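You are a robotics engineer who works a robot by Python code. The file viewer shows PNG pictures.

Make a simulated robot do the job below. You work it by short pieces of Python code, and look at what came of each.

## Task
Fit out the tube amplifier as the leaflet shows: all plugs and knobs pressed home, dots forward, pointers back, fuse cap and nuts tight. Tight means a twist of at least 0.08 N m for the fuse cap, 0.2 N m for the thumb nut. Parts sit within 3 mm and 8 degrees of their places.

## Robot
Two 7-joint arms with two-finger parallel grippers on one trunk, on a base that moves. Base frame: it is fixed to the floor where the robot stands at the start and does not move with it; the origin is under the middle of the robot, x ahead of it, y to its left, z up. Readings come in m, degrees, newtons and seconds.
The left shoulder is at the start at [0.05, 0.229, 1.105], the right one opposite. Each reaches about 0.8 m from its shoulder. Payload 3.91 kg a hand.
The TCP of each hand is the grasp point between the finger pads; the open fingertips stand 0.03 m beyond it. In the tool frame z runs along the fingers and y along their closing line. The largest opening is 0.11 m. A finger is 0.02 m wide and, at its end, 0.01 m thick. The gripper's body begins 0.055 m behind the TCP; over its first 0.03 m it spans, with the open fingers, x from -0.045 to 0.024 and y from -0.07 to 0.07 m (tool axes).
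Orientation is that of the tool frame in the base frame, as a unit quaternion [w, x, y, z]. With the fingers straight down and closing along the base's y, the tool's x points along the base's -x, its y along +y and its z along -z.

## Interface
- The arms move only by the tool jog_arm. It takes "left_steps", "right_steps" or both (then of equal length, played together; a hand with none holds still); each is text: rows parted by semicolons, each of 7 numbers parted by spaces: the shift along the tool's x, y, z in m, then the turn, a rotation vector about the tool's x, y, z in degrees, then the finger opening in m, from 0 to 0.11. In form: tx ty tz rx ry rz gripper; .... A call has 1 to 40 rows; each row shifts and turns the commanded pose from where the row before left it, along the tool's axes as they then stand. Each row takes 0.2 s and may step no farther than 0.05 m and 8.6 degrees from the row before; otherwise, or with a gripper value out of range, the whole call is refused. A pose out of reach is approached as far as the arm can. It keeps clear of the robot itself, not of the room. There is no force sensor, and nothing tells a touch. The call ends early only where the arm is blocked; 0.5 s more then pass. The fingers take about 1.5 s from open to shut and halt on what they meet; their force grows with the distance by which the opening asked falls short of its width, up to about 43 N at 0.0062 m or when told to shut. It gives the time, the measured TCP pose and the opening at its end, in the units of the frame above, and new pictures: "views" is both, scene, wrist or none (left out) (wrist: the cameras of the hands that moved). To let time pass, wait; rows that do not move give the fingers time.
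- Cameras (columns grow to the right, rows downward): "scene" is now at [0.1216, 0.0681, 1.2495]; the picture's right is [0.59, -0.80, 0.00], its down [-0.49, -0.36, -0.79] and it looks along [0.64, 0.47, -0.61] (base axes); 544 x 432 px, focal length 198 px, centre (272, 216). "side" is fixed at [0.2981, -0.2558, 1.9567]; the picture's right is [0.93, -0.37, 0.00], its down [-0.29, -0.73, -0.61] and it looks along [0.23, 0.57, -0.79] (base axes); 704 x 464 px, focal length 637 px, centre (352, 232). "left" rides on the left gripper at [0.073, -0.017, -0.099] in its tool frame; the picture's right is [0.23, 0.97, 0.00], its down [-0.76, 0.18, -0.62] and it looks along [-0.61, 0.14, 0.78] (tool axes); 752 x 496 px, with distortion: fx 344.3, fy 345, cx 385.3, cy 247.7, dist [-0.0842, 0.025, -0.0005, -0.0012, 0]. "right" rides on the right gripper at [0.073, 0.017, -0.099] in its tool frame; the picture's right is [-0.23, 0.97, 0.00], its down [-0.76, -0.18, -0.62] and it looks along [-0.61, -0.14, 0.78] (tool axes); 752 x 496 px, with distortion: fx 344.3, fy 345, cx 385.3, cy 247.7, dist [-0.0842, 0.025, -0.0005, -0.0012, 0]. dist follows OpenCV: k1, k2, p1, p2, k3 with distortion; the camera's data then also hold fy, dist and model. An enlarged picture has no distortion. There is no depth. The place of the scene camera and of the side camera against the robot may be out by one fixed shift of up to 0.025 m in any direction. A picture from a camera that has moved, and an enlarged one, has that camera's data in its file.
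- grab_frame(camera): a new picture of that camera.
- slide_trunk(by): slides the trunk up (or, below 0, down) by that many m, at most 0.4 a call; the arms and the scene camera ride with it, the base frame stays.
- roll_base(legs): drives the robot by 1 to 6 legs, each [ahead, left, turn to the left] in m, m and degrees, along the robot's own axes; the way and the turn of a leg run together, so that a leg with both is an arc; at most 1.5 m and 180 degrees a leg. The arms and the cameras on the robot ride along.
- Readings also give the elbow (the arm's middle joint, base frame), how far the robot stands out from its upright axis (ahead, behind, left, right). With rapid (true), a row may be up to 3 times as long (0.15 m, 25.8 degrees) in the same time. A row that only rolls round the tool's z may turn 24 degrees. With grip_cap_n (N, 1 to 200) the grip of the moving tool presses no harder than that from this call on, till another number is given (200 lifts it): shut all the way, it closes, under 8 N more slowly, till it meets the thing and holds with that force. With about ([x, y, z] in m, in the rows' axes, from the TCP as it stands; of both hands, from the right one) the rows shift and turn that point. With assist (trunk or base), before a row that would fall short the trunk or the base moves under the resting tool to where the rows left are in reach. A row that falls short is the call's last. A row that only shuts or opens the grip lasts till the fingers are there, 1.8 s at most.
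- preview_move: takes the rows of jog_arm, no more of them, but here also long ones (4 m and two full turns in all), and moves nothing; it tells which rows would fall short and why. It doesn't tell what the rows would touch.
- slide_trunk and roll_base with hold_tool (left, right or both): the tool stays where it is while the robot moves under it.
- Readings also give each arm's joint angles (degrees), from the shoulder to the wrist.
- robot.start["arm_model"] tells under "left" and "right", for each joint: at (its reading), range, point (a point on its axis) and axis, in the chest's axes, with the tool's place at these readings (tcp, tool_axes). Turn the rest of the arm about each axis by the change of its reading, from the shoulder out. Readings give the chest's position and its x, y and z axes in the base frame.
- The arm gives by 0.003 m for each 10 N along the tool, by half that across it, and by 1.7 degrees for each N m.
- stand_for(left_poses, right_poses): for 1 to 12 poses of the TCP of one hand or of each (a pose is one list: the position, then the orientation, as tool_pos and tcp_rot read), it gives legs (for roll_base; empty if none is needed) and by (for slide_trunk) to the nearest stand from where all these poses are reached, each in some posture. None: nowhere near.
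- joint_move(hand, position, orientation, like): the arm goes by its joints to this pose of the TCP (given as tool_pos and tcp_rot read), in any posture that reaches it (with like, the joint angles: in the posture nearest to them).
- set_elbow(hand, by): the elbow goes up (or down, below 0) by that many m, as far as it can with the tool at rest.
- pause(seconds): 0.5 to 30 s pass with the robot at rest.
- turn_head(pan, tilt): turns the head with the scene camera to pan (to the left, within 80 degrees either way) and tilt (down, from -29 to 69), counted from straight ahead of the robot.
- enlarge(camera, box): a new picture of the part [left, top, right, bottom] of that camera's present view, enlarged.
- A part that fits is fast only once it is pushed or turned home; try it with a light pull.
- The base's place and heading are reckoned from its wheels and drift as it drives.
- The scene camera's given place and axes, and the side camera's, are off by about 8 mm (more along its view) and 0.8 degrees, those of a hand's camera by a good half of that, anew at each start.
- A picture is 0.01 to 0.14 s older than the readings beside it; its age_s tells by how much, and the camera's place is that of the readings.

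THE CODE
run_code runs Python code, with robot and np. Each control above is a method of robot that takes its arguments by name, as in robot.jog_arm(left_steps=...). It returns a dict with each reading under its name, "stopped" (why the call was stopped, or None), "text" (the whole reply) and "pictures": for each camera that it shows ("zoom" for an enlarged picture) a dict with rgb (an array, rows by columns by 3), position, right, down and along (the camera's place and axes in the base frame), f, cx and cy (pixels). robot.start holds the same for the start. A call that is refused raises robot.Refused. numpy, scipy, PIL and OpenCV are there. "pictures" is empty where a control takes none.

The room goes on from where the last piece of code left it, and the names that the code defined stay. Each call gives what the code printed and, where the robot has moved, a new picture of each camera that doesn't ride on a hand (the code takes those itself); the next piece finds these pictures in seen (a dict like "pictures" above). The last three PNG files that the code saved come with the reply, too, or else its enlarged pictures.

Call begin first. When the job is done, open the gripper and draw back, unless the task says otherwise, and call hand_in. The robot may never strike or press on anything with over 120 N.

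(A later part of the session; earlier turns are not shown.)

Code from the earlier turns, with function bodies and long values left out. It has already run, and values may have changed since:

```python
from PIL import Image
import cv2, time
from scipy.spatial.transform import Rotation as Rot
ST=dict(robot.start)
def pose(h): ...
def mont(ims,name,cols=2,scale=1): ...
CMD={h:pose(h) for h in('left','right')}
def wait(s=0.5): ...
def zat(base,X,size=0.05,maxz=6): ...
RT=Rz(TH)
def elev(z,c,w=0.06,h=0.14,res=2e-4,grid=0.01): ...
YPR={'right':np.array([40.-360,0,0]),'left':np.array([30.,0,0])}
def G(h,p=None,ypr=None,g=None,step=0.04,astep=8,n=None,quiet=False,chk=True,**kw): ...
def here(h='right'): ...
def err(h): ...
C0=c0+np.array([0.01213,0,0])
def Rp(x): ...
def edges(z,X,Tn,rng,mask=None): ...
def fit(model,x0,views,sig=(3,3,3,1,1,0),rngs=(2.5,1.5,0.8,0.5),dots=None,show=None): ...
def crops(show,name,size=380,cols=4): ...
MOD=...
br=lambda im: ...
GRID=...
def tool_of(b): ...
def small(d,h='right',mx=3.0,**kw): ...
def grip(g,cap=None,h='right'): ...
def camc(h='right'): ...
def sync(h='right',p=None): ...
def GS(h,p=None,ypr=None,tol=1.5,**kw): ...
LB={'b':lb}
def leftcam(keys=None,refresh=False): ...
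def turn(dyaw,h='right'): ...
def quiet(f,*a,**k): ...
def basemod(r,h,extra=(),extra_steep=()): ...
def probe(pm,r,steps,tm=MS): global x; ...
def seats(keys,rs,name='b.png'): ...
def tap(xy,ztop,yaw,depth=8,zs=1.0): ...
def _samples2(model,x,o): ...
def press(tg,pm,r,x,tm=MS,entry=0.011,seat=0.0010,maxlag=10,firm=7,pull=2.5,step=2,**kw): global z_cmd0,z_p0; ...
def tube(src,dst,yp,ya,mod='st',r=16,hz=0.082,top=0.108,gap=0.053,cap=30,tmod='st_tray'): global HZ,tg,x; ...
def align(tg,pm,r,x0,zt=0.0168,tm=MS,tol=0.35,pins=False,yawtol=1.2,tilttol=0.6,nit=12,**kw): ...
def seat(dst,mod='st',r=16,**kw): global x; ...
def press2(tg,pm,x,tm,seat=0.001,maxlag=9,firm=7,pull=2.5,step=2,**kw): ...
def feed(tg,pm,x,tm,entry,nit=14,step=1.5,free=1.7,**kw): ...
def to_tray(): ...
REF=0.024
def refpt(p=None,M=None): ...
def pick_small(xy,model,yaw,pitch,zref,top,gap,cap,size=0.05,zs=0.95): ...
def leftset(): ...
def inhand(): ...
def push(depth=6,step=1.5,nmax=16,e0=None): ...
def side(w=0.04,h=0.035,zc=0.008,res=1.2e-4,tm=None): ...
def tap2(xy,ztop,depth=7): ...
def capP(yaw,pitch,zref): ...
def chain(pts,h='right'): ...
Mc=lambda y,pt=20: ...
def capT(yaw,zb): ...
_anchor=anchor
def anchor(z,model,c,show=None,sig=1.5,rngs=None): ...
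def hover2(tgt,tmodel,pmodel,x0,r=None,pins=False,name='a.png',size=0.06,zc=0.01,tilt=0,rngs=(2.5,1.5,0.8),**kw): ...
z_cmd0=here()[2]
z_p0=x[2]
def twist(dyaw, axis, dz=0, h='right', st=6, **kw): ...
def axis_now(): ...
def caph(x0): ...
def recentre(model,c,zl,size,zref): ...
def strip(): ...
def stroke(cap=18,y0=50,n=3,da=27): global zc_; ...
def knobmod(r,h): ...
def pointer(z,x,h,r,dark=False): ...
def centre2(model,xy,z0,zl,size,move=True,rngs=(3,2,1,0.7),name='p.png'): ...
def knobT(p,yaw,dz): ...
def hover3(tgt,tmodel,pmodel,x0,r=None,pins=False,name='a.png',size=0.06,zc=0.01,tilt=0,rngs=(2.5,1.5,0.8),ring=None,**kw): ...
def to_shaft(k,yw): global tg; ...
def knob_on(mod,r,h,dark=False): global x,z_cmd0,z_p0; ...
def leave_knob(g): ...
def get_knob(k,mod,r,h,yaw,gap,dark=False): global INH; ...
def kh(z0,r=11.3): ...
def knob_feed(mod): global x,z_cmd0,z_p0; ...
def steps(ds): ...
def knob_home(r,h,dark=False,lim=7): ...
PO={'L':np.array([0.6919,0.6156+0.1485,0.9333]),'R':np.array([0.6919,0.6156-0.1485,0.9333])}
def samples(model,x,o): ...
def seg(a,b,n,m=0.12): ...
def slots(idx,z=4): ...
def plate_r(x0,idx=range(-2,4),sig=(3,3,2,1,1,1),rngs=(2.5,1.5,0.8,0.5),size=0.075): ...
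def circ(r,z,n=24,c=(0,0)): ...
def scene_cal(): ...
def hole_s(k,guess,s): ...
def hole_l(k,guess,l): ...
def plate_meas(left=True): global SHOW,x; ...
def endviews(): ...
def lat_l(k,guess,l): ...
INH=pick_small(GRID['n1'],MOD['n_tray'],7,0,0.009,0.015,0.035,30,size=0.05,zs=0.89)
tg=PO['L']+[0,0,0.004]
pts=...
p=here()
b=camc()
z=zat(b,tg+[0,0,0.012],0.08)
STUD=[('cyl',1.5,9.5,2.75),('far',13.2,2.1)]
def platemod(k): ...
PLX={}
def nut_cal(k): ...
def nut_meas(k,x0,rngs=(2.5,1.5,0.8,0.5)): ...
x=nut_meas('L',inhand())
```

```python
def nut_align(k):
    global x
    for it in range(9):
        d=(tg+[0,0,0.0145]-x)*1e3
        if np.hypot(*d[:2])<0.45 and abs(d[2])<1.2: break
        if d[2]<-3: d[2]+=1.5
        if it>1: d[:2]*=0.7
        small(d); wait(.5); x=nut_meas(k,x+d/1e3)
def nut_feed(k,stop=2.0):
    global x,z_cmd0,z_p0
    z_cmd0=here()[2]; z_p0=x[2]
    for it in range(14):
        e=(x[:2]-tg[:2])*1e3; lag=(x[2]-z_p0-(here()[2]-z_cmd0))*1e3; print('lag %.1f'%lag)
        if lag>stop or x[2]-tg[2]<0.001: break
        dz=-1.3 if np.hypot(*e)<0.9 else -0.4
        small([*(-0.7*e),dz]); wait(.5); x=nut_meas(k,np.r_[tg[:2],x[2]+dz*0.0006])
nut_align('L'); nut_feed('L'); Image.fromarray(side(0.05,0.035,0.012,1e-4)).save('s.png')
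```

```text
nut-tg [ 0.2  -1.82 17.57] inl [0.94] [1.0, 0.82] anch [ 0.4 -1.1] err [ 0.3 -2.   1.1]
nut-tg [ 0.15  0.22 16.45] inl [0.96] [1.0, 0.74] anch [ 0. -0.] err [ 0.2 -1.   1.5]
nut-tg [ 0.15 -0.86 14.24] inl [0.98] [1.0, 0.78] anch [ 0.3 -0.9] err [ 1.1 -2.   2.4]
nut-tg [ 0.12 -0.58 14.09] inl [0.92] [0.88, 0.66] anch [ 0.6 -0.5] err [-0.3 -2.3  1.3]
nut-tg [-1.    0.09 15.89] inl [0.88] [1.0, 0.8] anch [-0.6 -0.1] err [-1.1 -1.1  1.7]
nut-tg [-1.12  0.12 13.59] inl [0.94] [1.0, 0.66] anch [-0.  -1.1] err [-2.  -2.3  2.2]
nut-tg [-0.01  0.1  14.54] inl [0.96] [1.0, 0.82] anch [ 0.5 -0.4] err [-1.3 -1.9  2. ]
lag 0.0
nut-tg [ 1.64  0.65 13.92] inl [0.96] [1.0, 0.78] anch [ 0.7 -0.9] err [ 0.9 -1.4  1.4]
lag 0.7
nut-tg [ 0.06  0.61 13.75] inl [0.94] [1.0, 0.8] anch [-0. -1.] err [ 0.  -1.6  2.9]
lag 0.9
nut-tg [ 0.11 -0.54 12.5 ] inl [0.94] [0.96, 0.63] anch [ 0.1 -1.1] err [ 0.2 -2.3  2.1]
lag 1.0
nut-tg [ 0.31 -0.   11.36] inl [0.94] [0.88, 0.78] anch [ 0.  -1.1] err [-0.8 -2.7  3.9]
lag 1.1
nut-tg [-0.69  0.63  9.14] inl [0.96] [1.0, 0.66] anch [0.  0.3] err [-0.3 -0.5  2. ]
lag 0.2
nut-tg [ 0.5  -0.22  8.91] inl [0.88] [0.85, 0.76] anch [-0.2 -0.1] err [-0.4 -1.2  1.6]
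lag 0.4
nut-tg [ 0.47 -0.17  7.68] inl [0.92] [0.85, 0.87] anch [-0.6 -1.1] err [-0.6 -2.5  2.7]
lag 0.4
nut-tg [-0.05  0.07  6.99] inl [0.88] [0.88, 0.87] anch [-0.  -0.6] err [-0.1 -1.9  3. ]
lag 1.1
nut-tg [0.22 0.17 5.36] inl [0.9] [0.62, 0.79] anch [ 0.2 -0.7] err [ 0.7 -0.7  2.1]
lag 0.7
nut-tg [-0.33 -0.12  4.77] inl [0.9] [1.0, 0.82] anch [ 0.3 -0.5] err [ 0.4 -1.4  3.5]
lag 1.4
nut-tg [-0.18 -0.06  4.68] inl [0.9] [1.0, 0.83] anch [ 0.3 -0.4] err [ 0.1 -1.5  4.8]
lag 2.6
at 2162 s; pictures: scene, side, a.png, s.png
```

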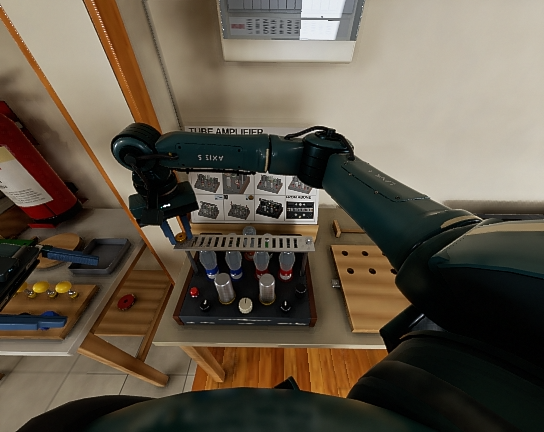

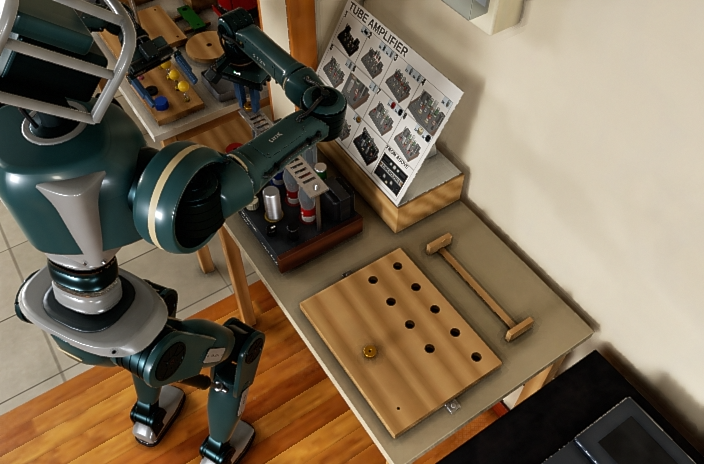

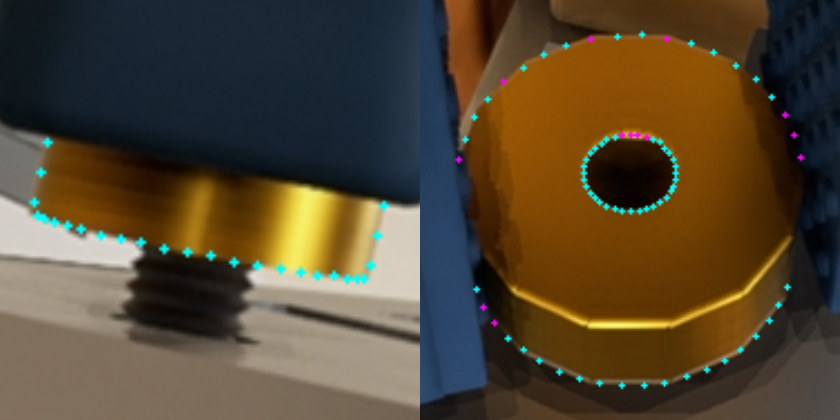

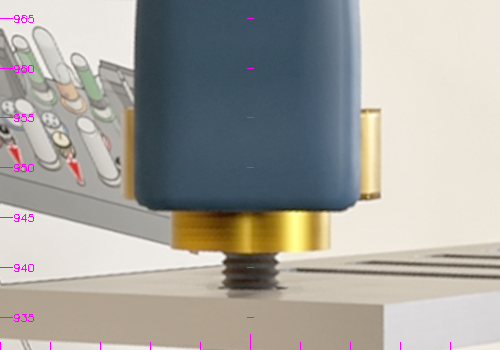

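```python
def nut_h(h0):
    zl=zat(leftcam(),tg+[0,0,0.012],0.06); xx,i=fit([('near',0,8.0)],tg+[0,0,h0/1e3],[zl],sig=(0,0,1,0,0,0),rngs=(1.2,0.7,0.5))
    return (xx[2]-tg[2])*1e3,i[0],br(elev(zl,tg+[0,0,0.007],0.036,0.026,1.2e-4,0.005))
def screw(y1,da,AX,pitch=1.5):
    global hN
    ims=[]; out=[]
    while YPR['right'][0]>y1+1:
        a=min(da,YPR['right'][0]-y1); twist(-a,AX,-pitch*a/360); wait(.5); hN,i,im=nut_h(hN-pitch*a/360); ims.append(im); e=err('right')
        out.append('%d: h%.2f(%.1f) e%s r%s g%.1f'%(YPR['right'][0],hN,i,e[0].tolist(),e[1].round(1).tolist(),ST['right_finger_gap']*1e3))
    print('\n'.join(out)); mont(ims,'s.png',min(5,len(ims)))
hN=(x[2]-tg[2])*1e3
b=camc(); p,M=tool_of(b); INH0=INH.copy()
zr=zat(b,tg+[0,0,0.006],0.085); xx,i=fit(MOD['n_tray'],x,[zr],sig=(2,2,1.5,0,0,0),rngs=(2,1.2,0.7)); print(M.T@(xx[:3]-p),INH,i)
INH=np.array([0,-0.0003,0.0332])
AX=axis_now(); screw(-90,40,AX)
```

```text
[-0.0008 -0.0003  0.035 ] [-0.     -0.0003  0.0332] [0.84]
-10: h4.35(1.0) e[-0.1, -1.3, 4.8] r[-0.0, -0.1, 0.2] g24.8
-50: h4.37(1.0) e[-0.2, -1.2, 4.8] r[0.3, -0.0, 0.4] g24.8
-90: h4.38(1.0) e[-0.1, -0.8, 4.8] r[0.3, -0.2, 0.3] g24.8
at 2168 s; pictures: scene, side, s.png
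```

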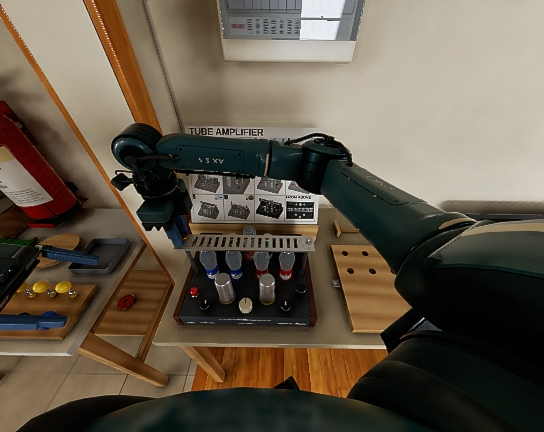

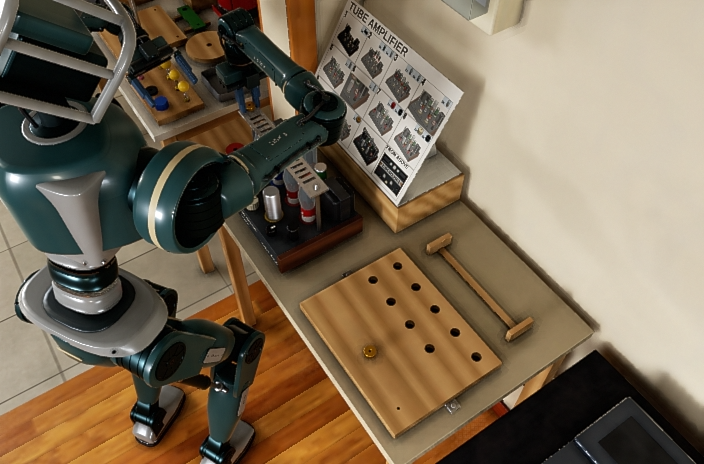

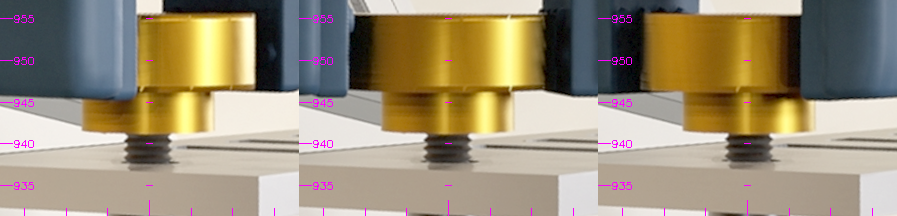

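```python
screw(-240,37.5,AX); print(ST['right_joint angles'])
```

```text
-127: h4.17(1.0) e[0.4, -1.0, 4.8] r[0.2, -0.1, 0.2] g24.8
-165: h4.24(0.9) e[0.4, -0.9, 4.9] r[0.0, -0.3, 0.4] g24.8
-202: h4.21(0.9) e[0.6, -1.2, 4.9] r[0.6, -0.2, -0.1] g24.8
-240: h4.01(1.0) e[0.6, -1.2, 4.8] r[0.1, -0.2, 0.2] g24.8
[79.3, 16.3, -75.1, 85.8, -101.6, 100.8, 156.8]
at 2177 s; pictures: scene, side, s.png
```

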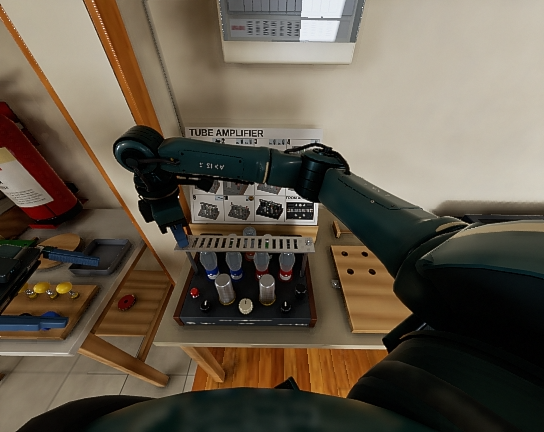

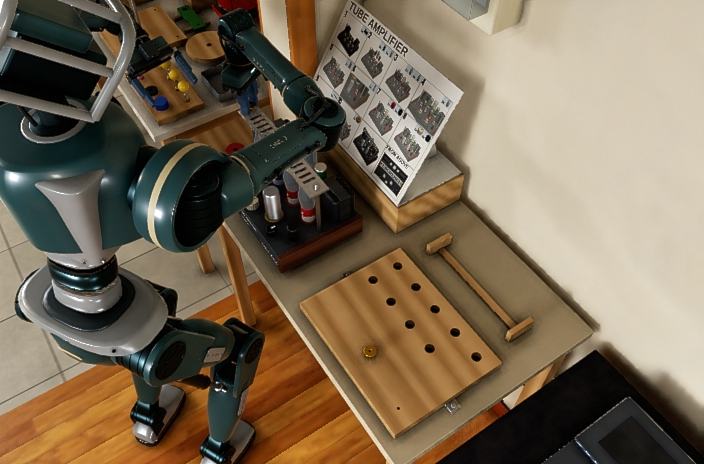

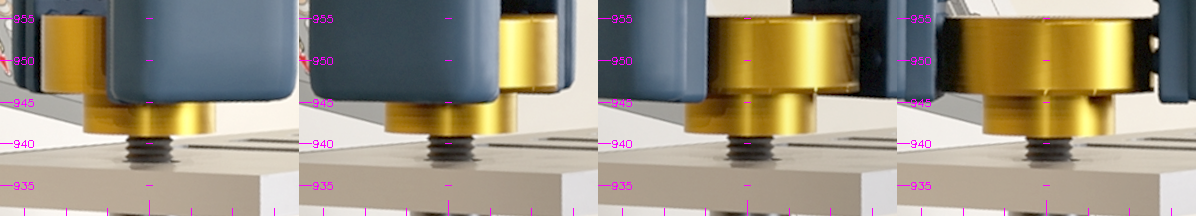

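```python
def nut_h(h0):
    zl=zat(leftcam(),tg+[0,0,0.006],0.06)
    s=1 if tg[1]>C0[1] else -1
    pm=[seg((-23,14,0),(10,14,0),10),seg((-23,14,-4),(10,14,-4),10)] if s>0 else [seg((-23,-14,0),(-23,60,0),10),seg((-23,-14,-4),(-23,60,-4),10)]
    xp,ip=fit(pm,PLX['L' if s>0 else 'R'],[zl],sig=(0,0,1,0,0,0),rngs=(1.2,0.7,0.5)); dz=(xp[2]-tg[2])*1e3
    xx,i=fit([('near',0,8.0)],tg+[0,0,(h0+dz)/1e3],[zl],sig=(0,0,1,0,0,0),rngs=(1.0,0.6,0.4)); nut_h.dz=dz
    return (xx[2]-xp[2])*1e3,i[0],br(elev(zl,tg+[0,0,0.007],0.036,0.026,1.2e-4,0.005))
def regrip(y0,cap,lift=0):
    global AX
    if lift: small((0,0,lift)); wait(.5)
    grip(0.038); twist(y0-YPR['right'][0],axis_now(),st=8.2); wait(.5)
    c=tg+[0,0,hN/1e3]
    for it in range(4):
        b=camc(); z=zat(b,c+[0,0,0.008],0.055); show=[]; xx,inl=fit(MOD['n_tray'],c,[z],sig=(3,3,0,0,0,0),rngs=(3,2,1,0.7),show=show); p,M=tool_of(b)
        d=(xx[:3]+[0,0,0.0095]-refpt(p,M))*1e3; print('off',d.round(1),inl)
        if np.hypot(*d[:2])<0.9 and abs(d[2])<1.3: break
        assert np.linalg.norm(d)<7 and inl[0]>0.3; small(d); wait(.5)
    grip(0.0,cap); crops(show,'p.png',400)
    AX=CMD['right'][0]+CMD['right'][1]@(np.array([0,0,REF])+(RT.T@pose('right')[1]).T@(d/1e3)); print(err('right'))
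print(nut_h(hN)[:2],nut_h.dz)
regrip(68.6,24,lift=2.5); print(nut_h(hN)[:2],nut_h.dz); small((0,0,-1)); screw(-240,77.2,AX)
```

```text
(np.float64(4.0995333768365505), 1.0) -0.061453999695038064
gap 0.0376
off [ 1.3  0.1 -1.2] [0.83]
off [ 0.4  0.1 -0.3] [0.82]
gap 0.0245
(array([-1.2, -0.2,  3.6]), array([-0.3 , -0.16,  0.07]))
(np.float64(4.140760434933055), 1.0) -0.23967115404588402
-8: h3.89(1.0) e[-1.5, -0.6, 4.5] r[0.0, 0.1, -0.1] g24.5
-85: h3.67(0.9) e[-1.6, -0.9, 4.1] r[0.1, -0.2, 0.2] g24.5
-163: h3.36(0.8) e[-1.3, -0.7, 4.1] r[0.1, 0.0, -0.2] g24.8
-240: h3.22(0.9) e[-0.5, -0.9, 4.3] r[0.1, 0.4, -0.1] g24.8
at 2204 s; pictures: scene, side, p.png, s.png
```

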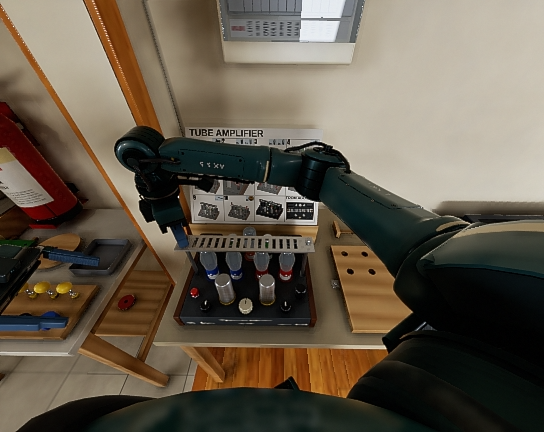

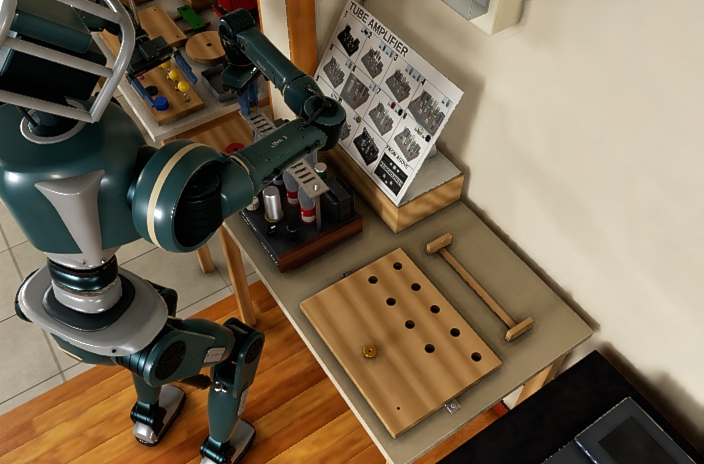

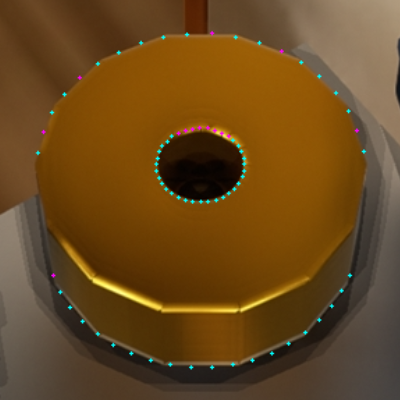

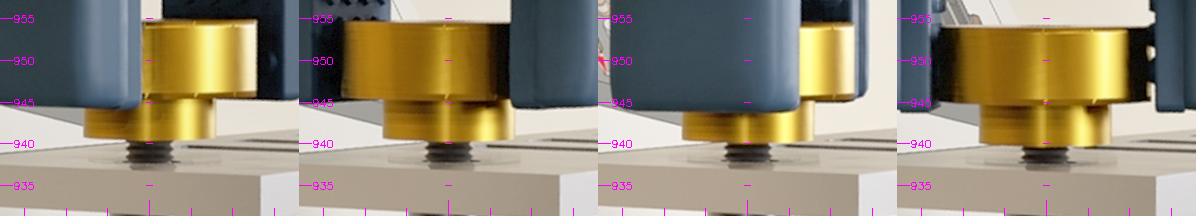

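```python
def nut_phase():
    c=tg+[0,0,hN/1e3]; b=camc(); z=zat(b,c+[0,0,0.008],0.055); xx,inl=fit(MOD['n_tray'],c,[z],sig=(3,3,0,0,0,0),rngs=(3,2,1,0.7))
    az=np.arctan2(*(xx[:2]-z.o[:2])[::-1]); a=az+np.radians(np.arange(-50,50.1,1.0)); out=[]
    for aa,zz in((a,0.014),(a+np.pi,0.005)):
        X=xx[:3]+np.c_[0.0128*np.cos(aa),0.0128*np.sin(aa),np.full(len(aa),zz)]; Tn=np.c_[-np.sin(aa),np.cos(aa),0*aa]; q,n,sc,w=edges(z,X,Tn,0.7)
        P=np.array([z.onz(u,v,xx[2]+zz) for u,v in q]); r=np.hypot(*(P[:,:2]-xx[:2]).T); th=np.arctan2(P[:,1]-xx[1],P[:,0]-xx[0]); t=aa-aa.mean()
        A=np.c_[np.cos(14*th),np.sin(14*th),t*0+1,t,t*t]; k=np.linalg.lstsq(A*w[:,None],r*w,rcond=None)[0]; out.append(k[0]+1j*k[1])
    s=sum(out); return np.degrees(np.angle(s))/14,abs(s)*500
def screw(y1,da,AX,pitch=1.0):
    global hN
    ims=[]; out=[]; per=360/14
    ph,am=nut_phase(); r0=ph-YPR['right'][0]
    while YPR['right'][0]>y1+1:
        a=min(da,YPR['right'][0]-y1); twist(-a,AX,-pitch*a/360); wait(.5); hN,i,im=nut_h(hN-pitch*a/360*(hN>0.4)); ims.append(im); e=err('right'); ph,am=nut_phase()
        out.append('%d: h%.2f(%.1f) e%s r%s g%.1f phase %.1f slip %.1f (%.2f)'%(YPR['right'][0],hN,i,e[0].tolist(),e[1].round(1).tolist(),ST['right_finger_gap']*1e3,ph,(ph-YPR['right'][0]-r0+per/2)%per-per/2,am))
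    print('\n'.join(out)); mont(ims,'s.png',min(5,len(ims)))
for i in range(3):
    regrip(68.6,24,lift=1.0); small((0,0,-0.7)); screw(-240,103,AX)
```

```text
gap 0.038
off [-0.1  0.8 -1.4] [0.88]
off [ 0.3 -0.2  0.6] [0.82]
gap 0.0248
(array([-1.3, -2.7,  3.4]), array([-0.26,  0.25,  0.07]))
-34: h2.95(0.9) e[-1.8, -2.5, 4.0] r[-0.2, 0.2, -0.2] g24.8 phase -9.4 slip -0.9 (0.09)
-137: h2.69(0.9) e[-2.0, -0.9, 6.2] r[-0.2, -0.1, -0.0] g24.8 phase -5.7 slip 2.9 (0.01)
-240: h2.39(1.0) e[-1.4, -1.3, 6.1] r[0.1, 0.1, -0.1] g24.8 phase -6.1 slip 2.3 (0.11)
gap 0.0381
off [-0.  -0.8 -0.4] [0.82]
gap 0.0245
(array([-0.1, -2.6,  4.9]), array([ 0.05,  0.16, -0.  ]))
-34: h2.11(0.9) e[-1.8, -1.3, 6.3] r[0.0, 0.1, 0.1] g24.5 phase -7.0 slip 2.5 (0.07)
-137: h1.79(1.0) e[-1.0, -1.2, 5.1] r[0.2, -0.0, 0.1] g24.5 phase -6.2 slip 3.5 (0.09)
-240: h1.50(0.9) e[-0.9, -0.8, 7.1] r[-0.1, -0.2, -0.1] g24.5 phase -5.9 slip 3.5 (0.08)
gap 0.0377
off [ 0.4 -0.4 -1.5] [0.83]
off [ 0.4  0.7 -0.6] [0.84]
gap 0.0249
(array([-1.3, -2.6,  6.5]), array([-0.26, -0.01, -0.25]))
-34: h1.21(0.9) e[-0.5, -3.2, 7.2] r[-0.4, 0.2, -0.0] g24.9 phase -5.9 slip 3.6 (0.09)
-137: h0.45(0.9) e[-0.9, -2.5, 7.4] r[-0.3, 0.3, -0.0] g24.9 phase -4.6 slip 5.0 (0.10)
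-240: h0.42(0.8) e[-1.8, -1.0, 6.7] r[-0.4, 0.1, 0.2] g24.8 phase -8.6 slip 0.8 (0.10)
at 2284 s; pictures: scene, side, p.png, s.png
```

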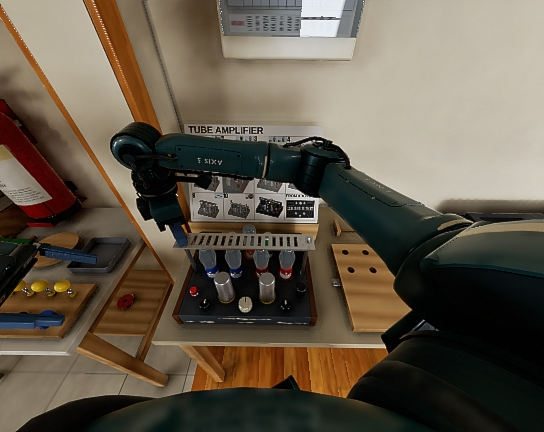

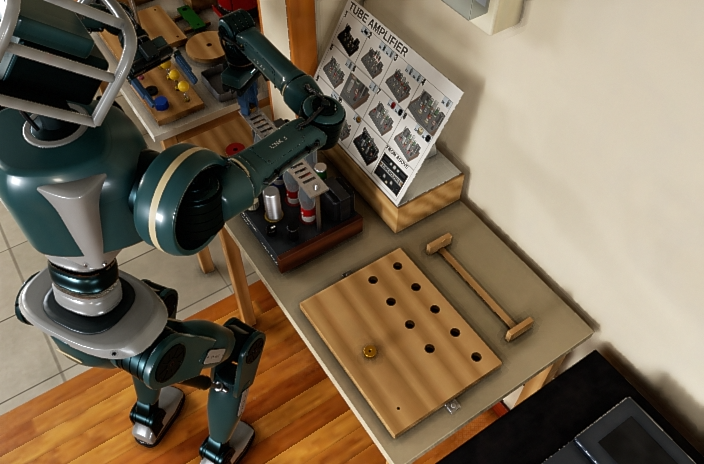

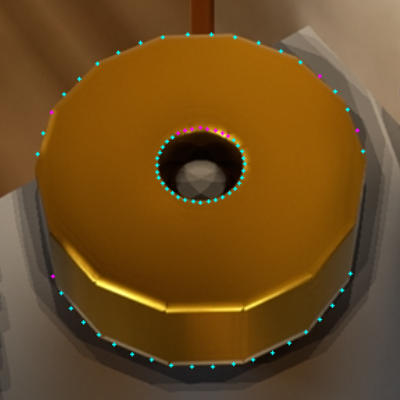

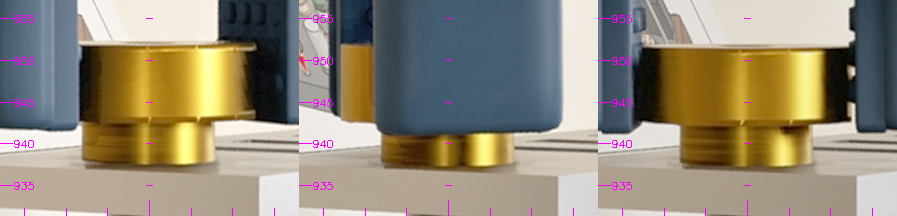

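```python
def nut_img():
    c=tg+[0,0,hN/1e3]; b=camc(); z=zat(b,c+[0,0,0.008],0.055); xx,inl=fit(MOD['n_tray'],c,[z],sig=(3,3,0,0,0,0),rngs=(3,2,1,0.7))
    yw=np.radians(YPR['right'][0]); ex=np.array([np.sin(yw),-np.cos(yw),0]); ey=-np.array([np.cos(yw),np.sin(yw),0])
    im=z.warp(xx[:3]+[0,0,0.014],ex,ey,0.032,0.038,1.2e-4)[0].copy(); cv2.putText(im,'%d'%YPR['right'][0],(2,14),0,0.5,(255,255,255),1); cv2.line(im,(im.shape[1]//2,0),(im.shape[1]//2,30),(255,0,255),1); return br(im)
def screw2(n,da,AX,pitch=1.0):
    global hN
    ims=[nut_img()]; out=[]
    for j in range(n):
        twist(-da,AX,-pitch*da/360*0.5,st=4); wait(.5); hN,i,im=nut_h(max(hN,0.1)); e=err('right'); ph,am=nut_phase(); ims.append(nut_img())
        out.append('%d: h%.2f(%.1f) e%s r%s g%.1f phase %.1f (%.2f)'%(YPR['right'][0],hN,i,e[0].tolist(),e[1].round(2).tolist(),ST['right_finger_gap']*1e3,ph,am))
        if e[1][2]>0.65: break
    print('\n'.join(out)); mont(ims,'p.png',min(6,len(ims))); Image.fromarray(im).save('s.png')
regrip(68.6,24,lift=1.0); screw2(5,38.6,AX)
```

```text
gap 0.0377
off [ 0.2  1.  -0.9] [0.89]
off [ 0.3  0.1 -1.1] [0.88]
gap 0.025
(array([-0.8, -3.5,  7.2]), array([-0.11,  0.2 ,  0.07]))
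30: h0.42(0.8) e[-1.5, -2.7, 7.2] r[-0.34, -0.05, -0.11] g24.6 phase 10.5 (0.12)
-8: h0.44(0.8) e[-0.0, -3.3, 6.6] r[-0.36, -0.05, 0.09] g24.5 phase -12.0 (0.15)
-47: h0.43(0.8) e[-2.4, -1.1, 7.5] r[-0.34, 0.33, 0.34] g24.5 phase -4.3 (0.04)
-85: h0.42(0.8) e[-2.2, -0.5, 7.7] r[-0.06, 0.25, 0.22] g25.0 phase -7.8 (0.12)
-124: h0.42(0.8) e[-1.4, -1.8, 6.5] r[-0.0, 0.0, -0.02] g24.6 phase -7.2 (0.07)
at 2312 s; pictures: scene, side, p.png, s.png
```

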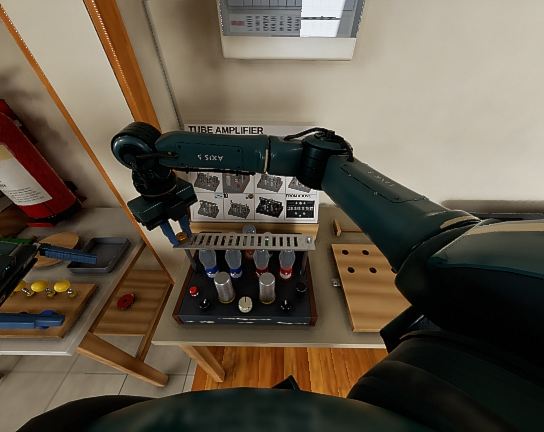

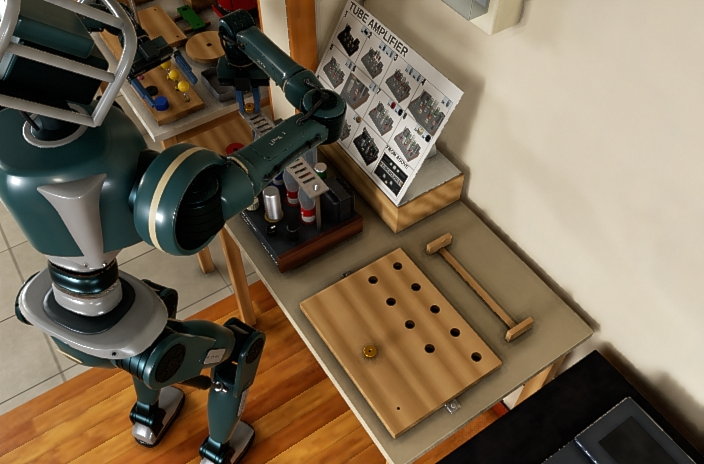

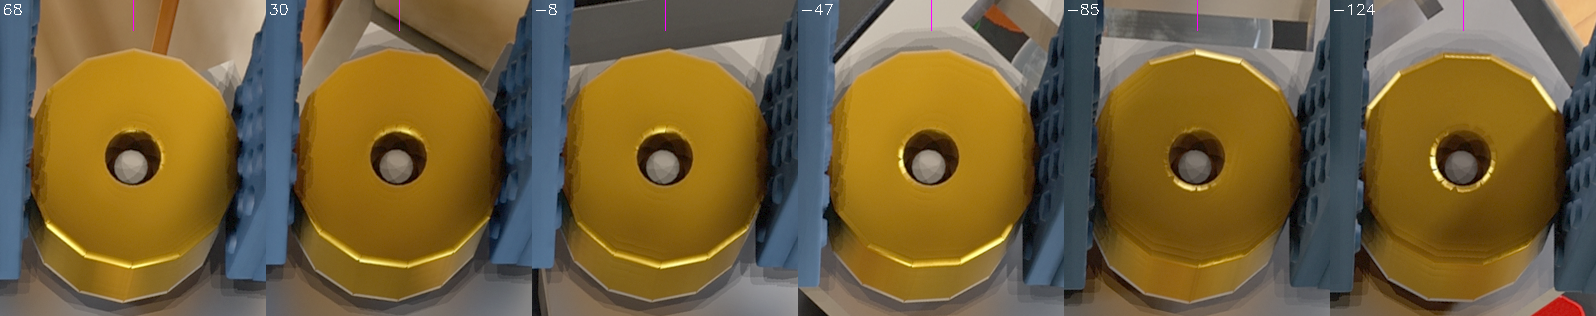

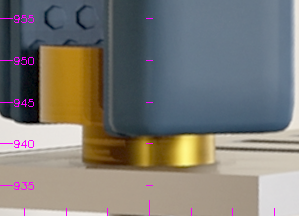

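```python
def tighten(cap,n=8,da=6.4):
    grip(0.0,cap); ims=[nut_img()]; R=[]
    for j in range(n):
        twist(-da,AX,0,st=3.2); e=err('right'); ph,am=nut_phase(); R.append(e[1][2]); print('%d r%.2f g%.1f phase %.1f (%.2f)'%(YPR['right'][0],e[1][2],ST['right_finger_gap']*1e3,ph,am))
        if j%2: ims.append(nut_img())
    mont(ims,'p.png',min(6,len(ims))); return R
R1=tighten(38)
grip(0.038); R0_=[]
for j in range(6): twist(-6.4,AX,0,st=3.2); R0_.append(err('right')[1][2])
print(np.round(R1,2),np.round(R0_,2),'torque ~',(np.mean(R1[1:])-np.mean(R0_))/1.7)
```

```text
gap 0.0244
-130 r0.56 g24.4 phase 12.5 (0.06)
-137 r0.39 g24.4 phase 2.7 (0.09)
-143 r0.54 g24.4 phase -3.7 (0.11)
-150 r0.36 g24.4 phase -10.2 (0.12)
-156 r0.93 g24.4 phase 7.6 (0.06)
-162 r0.76 g24.4 phase 9.2 (0.15)
-169 r0.10 g24.5 phase 8.0 (0.12)
-175 r0.32 g24.5 phase 2.7 (0.14)
gap 0.0386
[0.56 0.39 0.54 0.36 0.93 0.76 0.1  0.32] [0.26 0.23 0.1  0.42 0.25 0.26] torque ~ 0.13669467787114847
at 2324 s; pictures: scene, side, p.png
```

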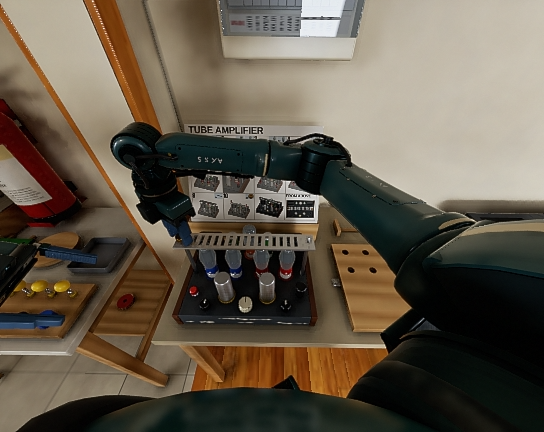

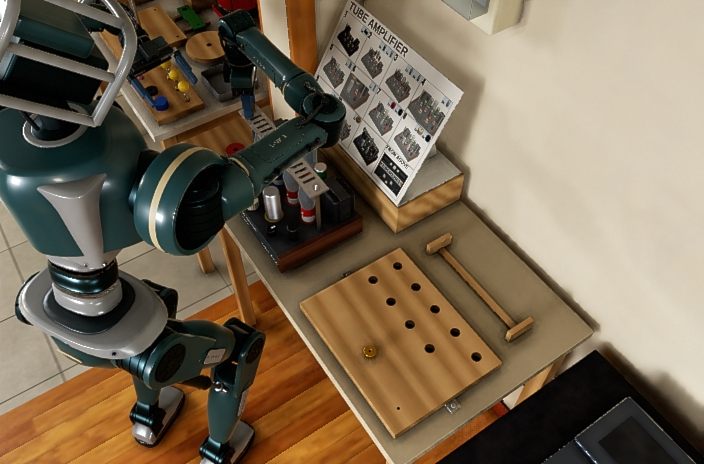

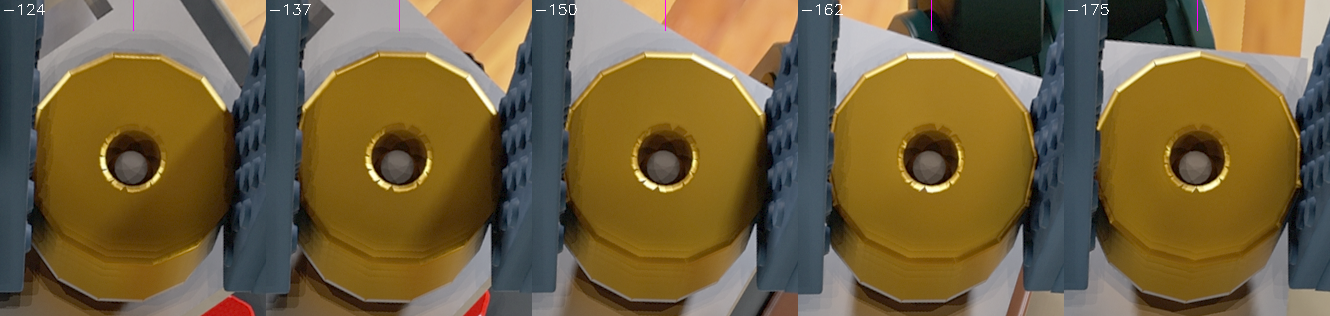

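```python
def cam_yaw(k):
    b=camc(); z=zat(b,tg+[0,0,0.0],0.16); xx,inl=fit(platemod2(k),PLX[k],[z],sig=(2,2,1,0.5,0.5,2),rngs=(2,1.2,0.7,0.4)); 
    Mrel=z.C.T@Rp(xx); return Mrel,inl[0]
def platemod2(k):
    s=1 if k=='L' else -1; M=[]
    for i in (4,5,6,7):
        v=s*(17*i-148.5); M+=[seg((-15,v-4,0),(15,v-4,0),6),seg((-15,v+4,0),(15,v+4,0),6),seg((-15,v-4,0),(-15,v+4,0),3,.3),seg((15,v-4,0),(15,v+4,0),3,.3)]
    M+=[seg((-23,-s*20,0),(-23,-s*90,0),14),seg((23,-s*20,0),(23,-s*90,0),14)]
    return M
def springback(k,cap):
    A,i1=cam_yaw(k); r1=err('right')[1][2]; quiet(grip,0.036); B,i2=cam_yaw(k); r2=err('right')[1][2]
    a=Rot.from_matrix(A.T@B).as_rotvec(degrees=True); print('spring-back',a.round(2),i1,i2,'reading',round(r1-r2,2),'-> %.2f N m'%(abs(a[2])/1.7))
regrip(68.6-25.7,200)
ims=[nut_img()]
for j in range(9):
    twist(-15,AX,0,st=3.8); e=err('right'); ph,am=nut_phase(); print('%d r%.2f g%.1f phase %.1f (%.2f)'%(YPR['right'][0],e[1][2],ST['right_finger_gap']*1e3,ph,am),e[0]); ims.append(nut_img())
mont(ims,'p.png',5)
twist(-8,AX,0,st=4); springback('L',200)
```

```text
gap 0.0386
off [-0.5 -1.  -1. ] [0.97]
off [ 0.7  0.1 -0. ] [0.95]
gap 0.0244
(array([-0.8, -2.3,  8.1]), array([0.11, 0.03, 0.45]))
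27 r0.87 g24.3 phase 0.1 (0.12) [-0.5 -2.2  8. ]
12 r0.67 g24.2 phase -0.6 (0.11) [-1.6 -2.   7.8]
-2 r0.82 g24.3 phase 9.9 (0.12) [-1.8 -2.3  7.8]
-17 r0.79 g24.6 phase 7.8 (0.12) [-1.6 -2.6  7.8]
-32 r1.04 g24.6 phase 6.9 (0.05) [-1.4 -2.9  7.6]
-47 r1.08 g24.6 phase 6.6 (0.04) [-1.5 -2.4  8.4]
-62 r0.83 g24.6 phase 6.2 (0.14) [-1.6 -2.9  8.3]
-77 r0.68 g24.1 phase 5.1 (0.08) [-1.5 -2.4  6.8]
-92 r0.57 g24.1 phase 2.9 (0.11) [-3.  -1.3  7.3]
spring-back [-0.26 -0.28  1.78] 0.45 0.67 reading 1.22 -> 1.05 N m
at 2346 s; pictures: scene, side, p.png
```

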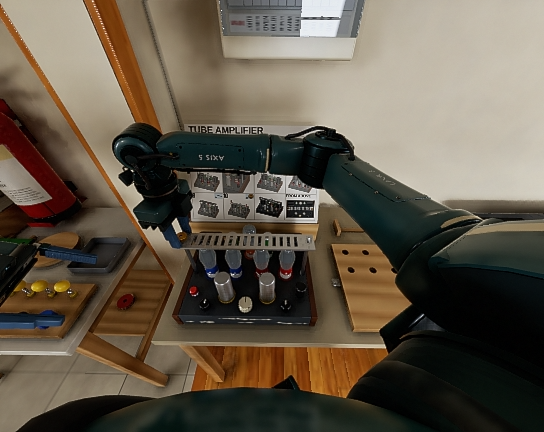

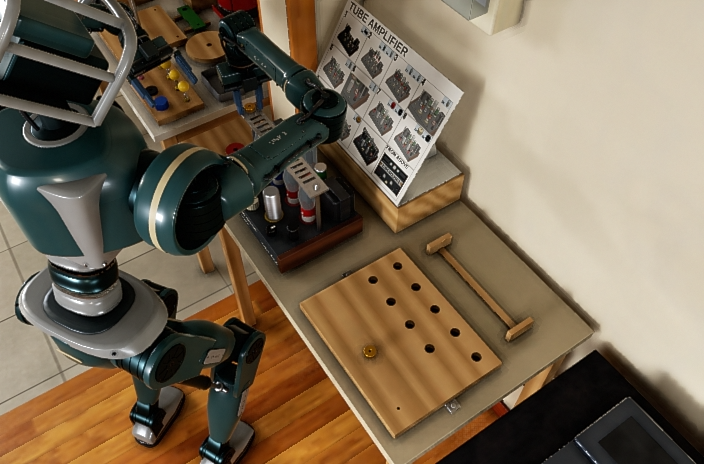

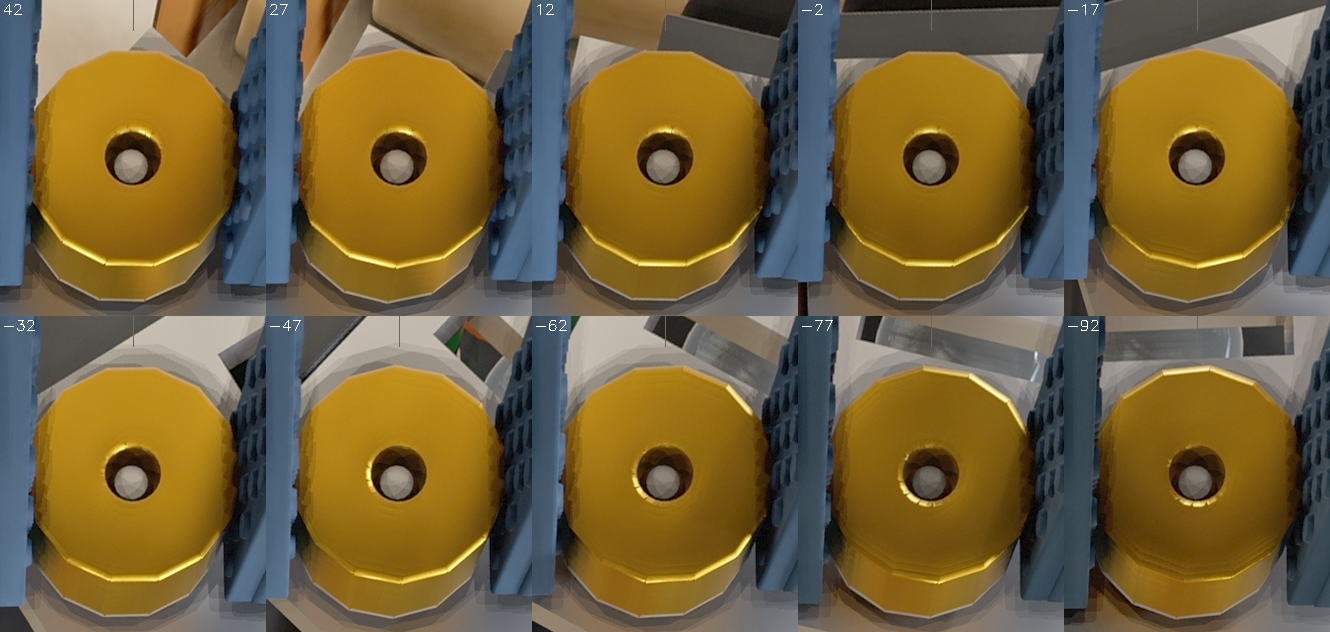

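```python
print(nut_h(0.4)[:2]); small((0,0,18)); G('right',here()+[0,0,0.04],quiet=True); wait(.5); sync()
pts=[((0.692,0.764,1.025),(-60,0,0)),((0.692,0.6156,1.025),(-30,0,0)),((0.71,0.38,1.025),(-13,0,0)),((0.69,0.20,0.95),(-13,0,0)),((0.621,0.161,0.87),(-13,0,0))]
print(chain(pts))
for p,y in pts: G('right',p,y,quiet=True)
INH=pick_small(GRID['n2'],MOD['n_tray'],-13,0,0.0095,0.016,0.035,30,size=0.05,zs=0.89); print(INH)
```

```text
(np.float64(0.4192274951746455), 0.75)
(16, None)
r at [0.621  0.161  0.8245] first [ 0.5  0.2 -3.5] now [0.2 1.9 3.2] [-0.14 -0.09  0.13]
[79.7, 128.6, -116.6, 122.2, -104.4, 57.4, -140.7]
part [0.6211 0.1614 0.7605] inl [0.91] from ref [  0.33  -0.72 -42.47] {0: -0.11, 1: -0.09, 2: -0.02}
part [0.6207 0.1606 0.7605] inl [0.88] from ref [  0.79   0.04 -11.59] {0: -0.11, 1: -0.05, 2: 0.0}
part [0.6212 0.1606 0.7605] inl [0.88] from ref [-0.28  1.08 -8.42] {0: -0.1, 1: -0.08, 2: -0.02}
gap 0.0248
part [0.6209 0.1595 0.7605] inl [0.84] from ref [-0.54 -0.04 -8.47] {0: -0.11, 1: -0.1, 2: -0.05}
[ 0.0005 -0.0001  0.0325]
at 2371 s; pictures: scene, side, p.png
```

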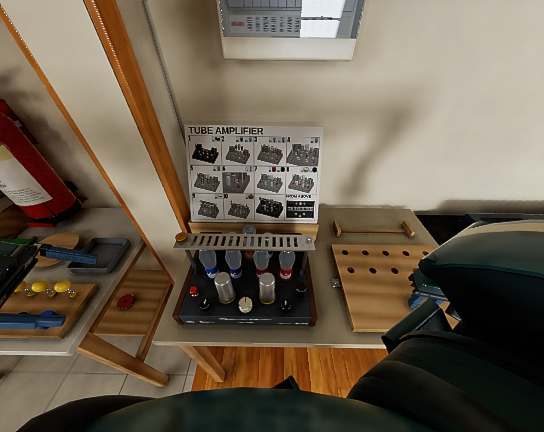

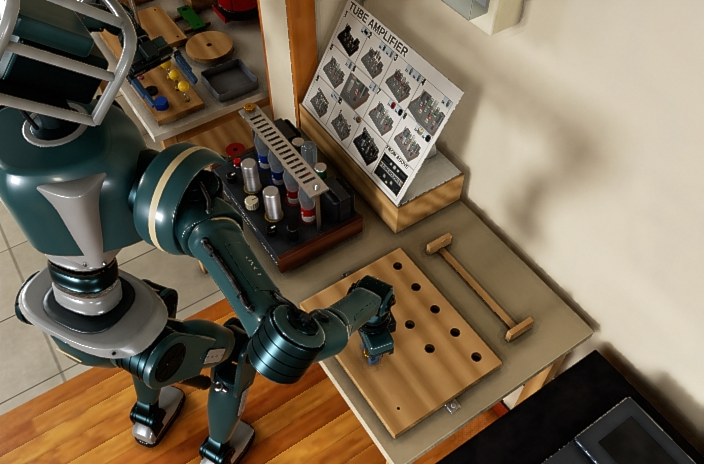

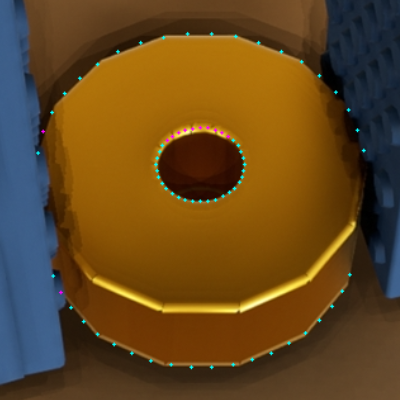

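```python
small((0,0,9)); G('right',here()+[0,0,0.06],quiet=True); wait(.5); sync()
tg=PO['R']+[0,0,0.004]
pts=[((0.69,0.21,0.97),(0,0,0)),((0.71,0.36,1.025),(5,0,0)),((0.692,0.467,1.02),(15,0,0))]
print(chain(pts))
for p,y in pts: G('right',p,y,quiet=True)
wait(.5); sync(); GS('right',knobT(tg,15,0.028)); print(ST['right_joint angles'])
p=here()
for y1 in(-230,-250,-270): print(y1,chain([(p-[0,0,0.025],(15,0,0)),(p-[0,0,0.026],(y1,0,0))]))
for y1 in(50,60,70): print(y1,chain([(p-[0,0,0.025],(15,0,0)),(p-[0,0,0.026],(y1,0,0))]))
STUD=[('cyl',1.5,9.5,2.75),('far',12.6,2.1)]
nut_cal('R'); x=nut_meas('R',inhand()); Image.fromarray(side(0.06,0.05,0.02,1e-4)).save('s.png')
```

```text
(8, None)
r at [0.6924 0.4674 0.9978] first [-1.2 -1.5  0.4] now [-0.7  1.   2.4] [-0.23 -0.01 -0.12]
[76.8, 74.0, -68.8, 130.1, -87.3, 99.0, -109.2]
-230 (14, None)
-250 (15, None)
-270 (16, None)
50 (3, None)
60 (4, None)
70 (4, None)
left (array([ 0.1,  0.1, -0.5]), 0.69)
right (array([1.9, 1.1, 0.9]), 0.6)
plate [-0.7005  0.631   0.    ] -0.027058479108376363 [0.6]
nut-tg [-0.45  0.21 29.14] inl [0.96] [0.81, 0.63] anch [-0.2  1.2] err [-0.7  1.   2.4]
at 2381 s; pictures: scene, side, b.png, a.png, s.png
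```

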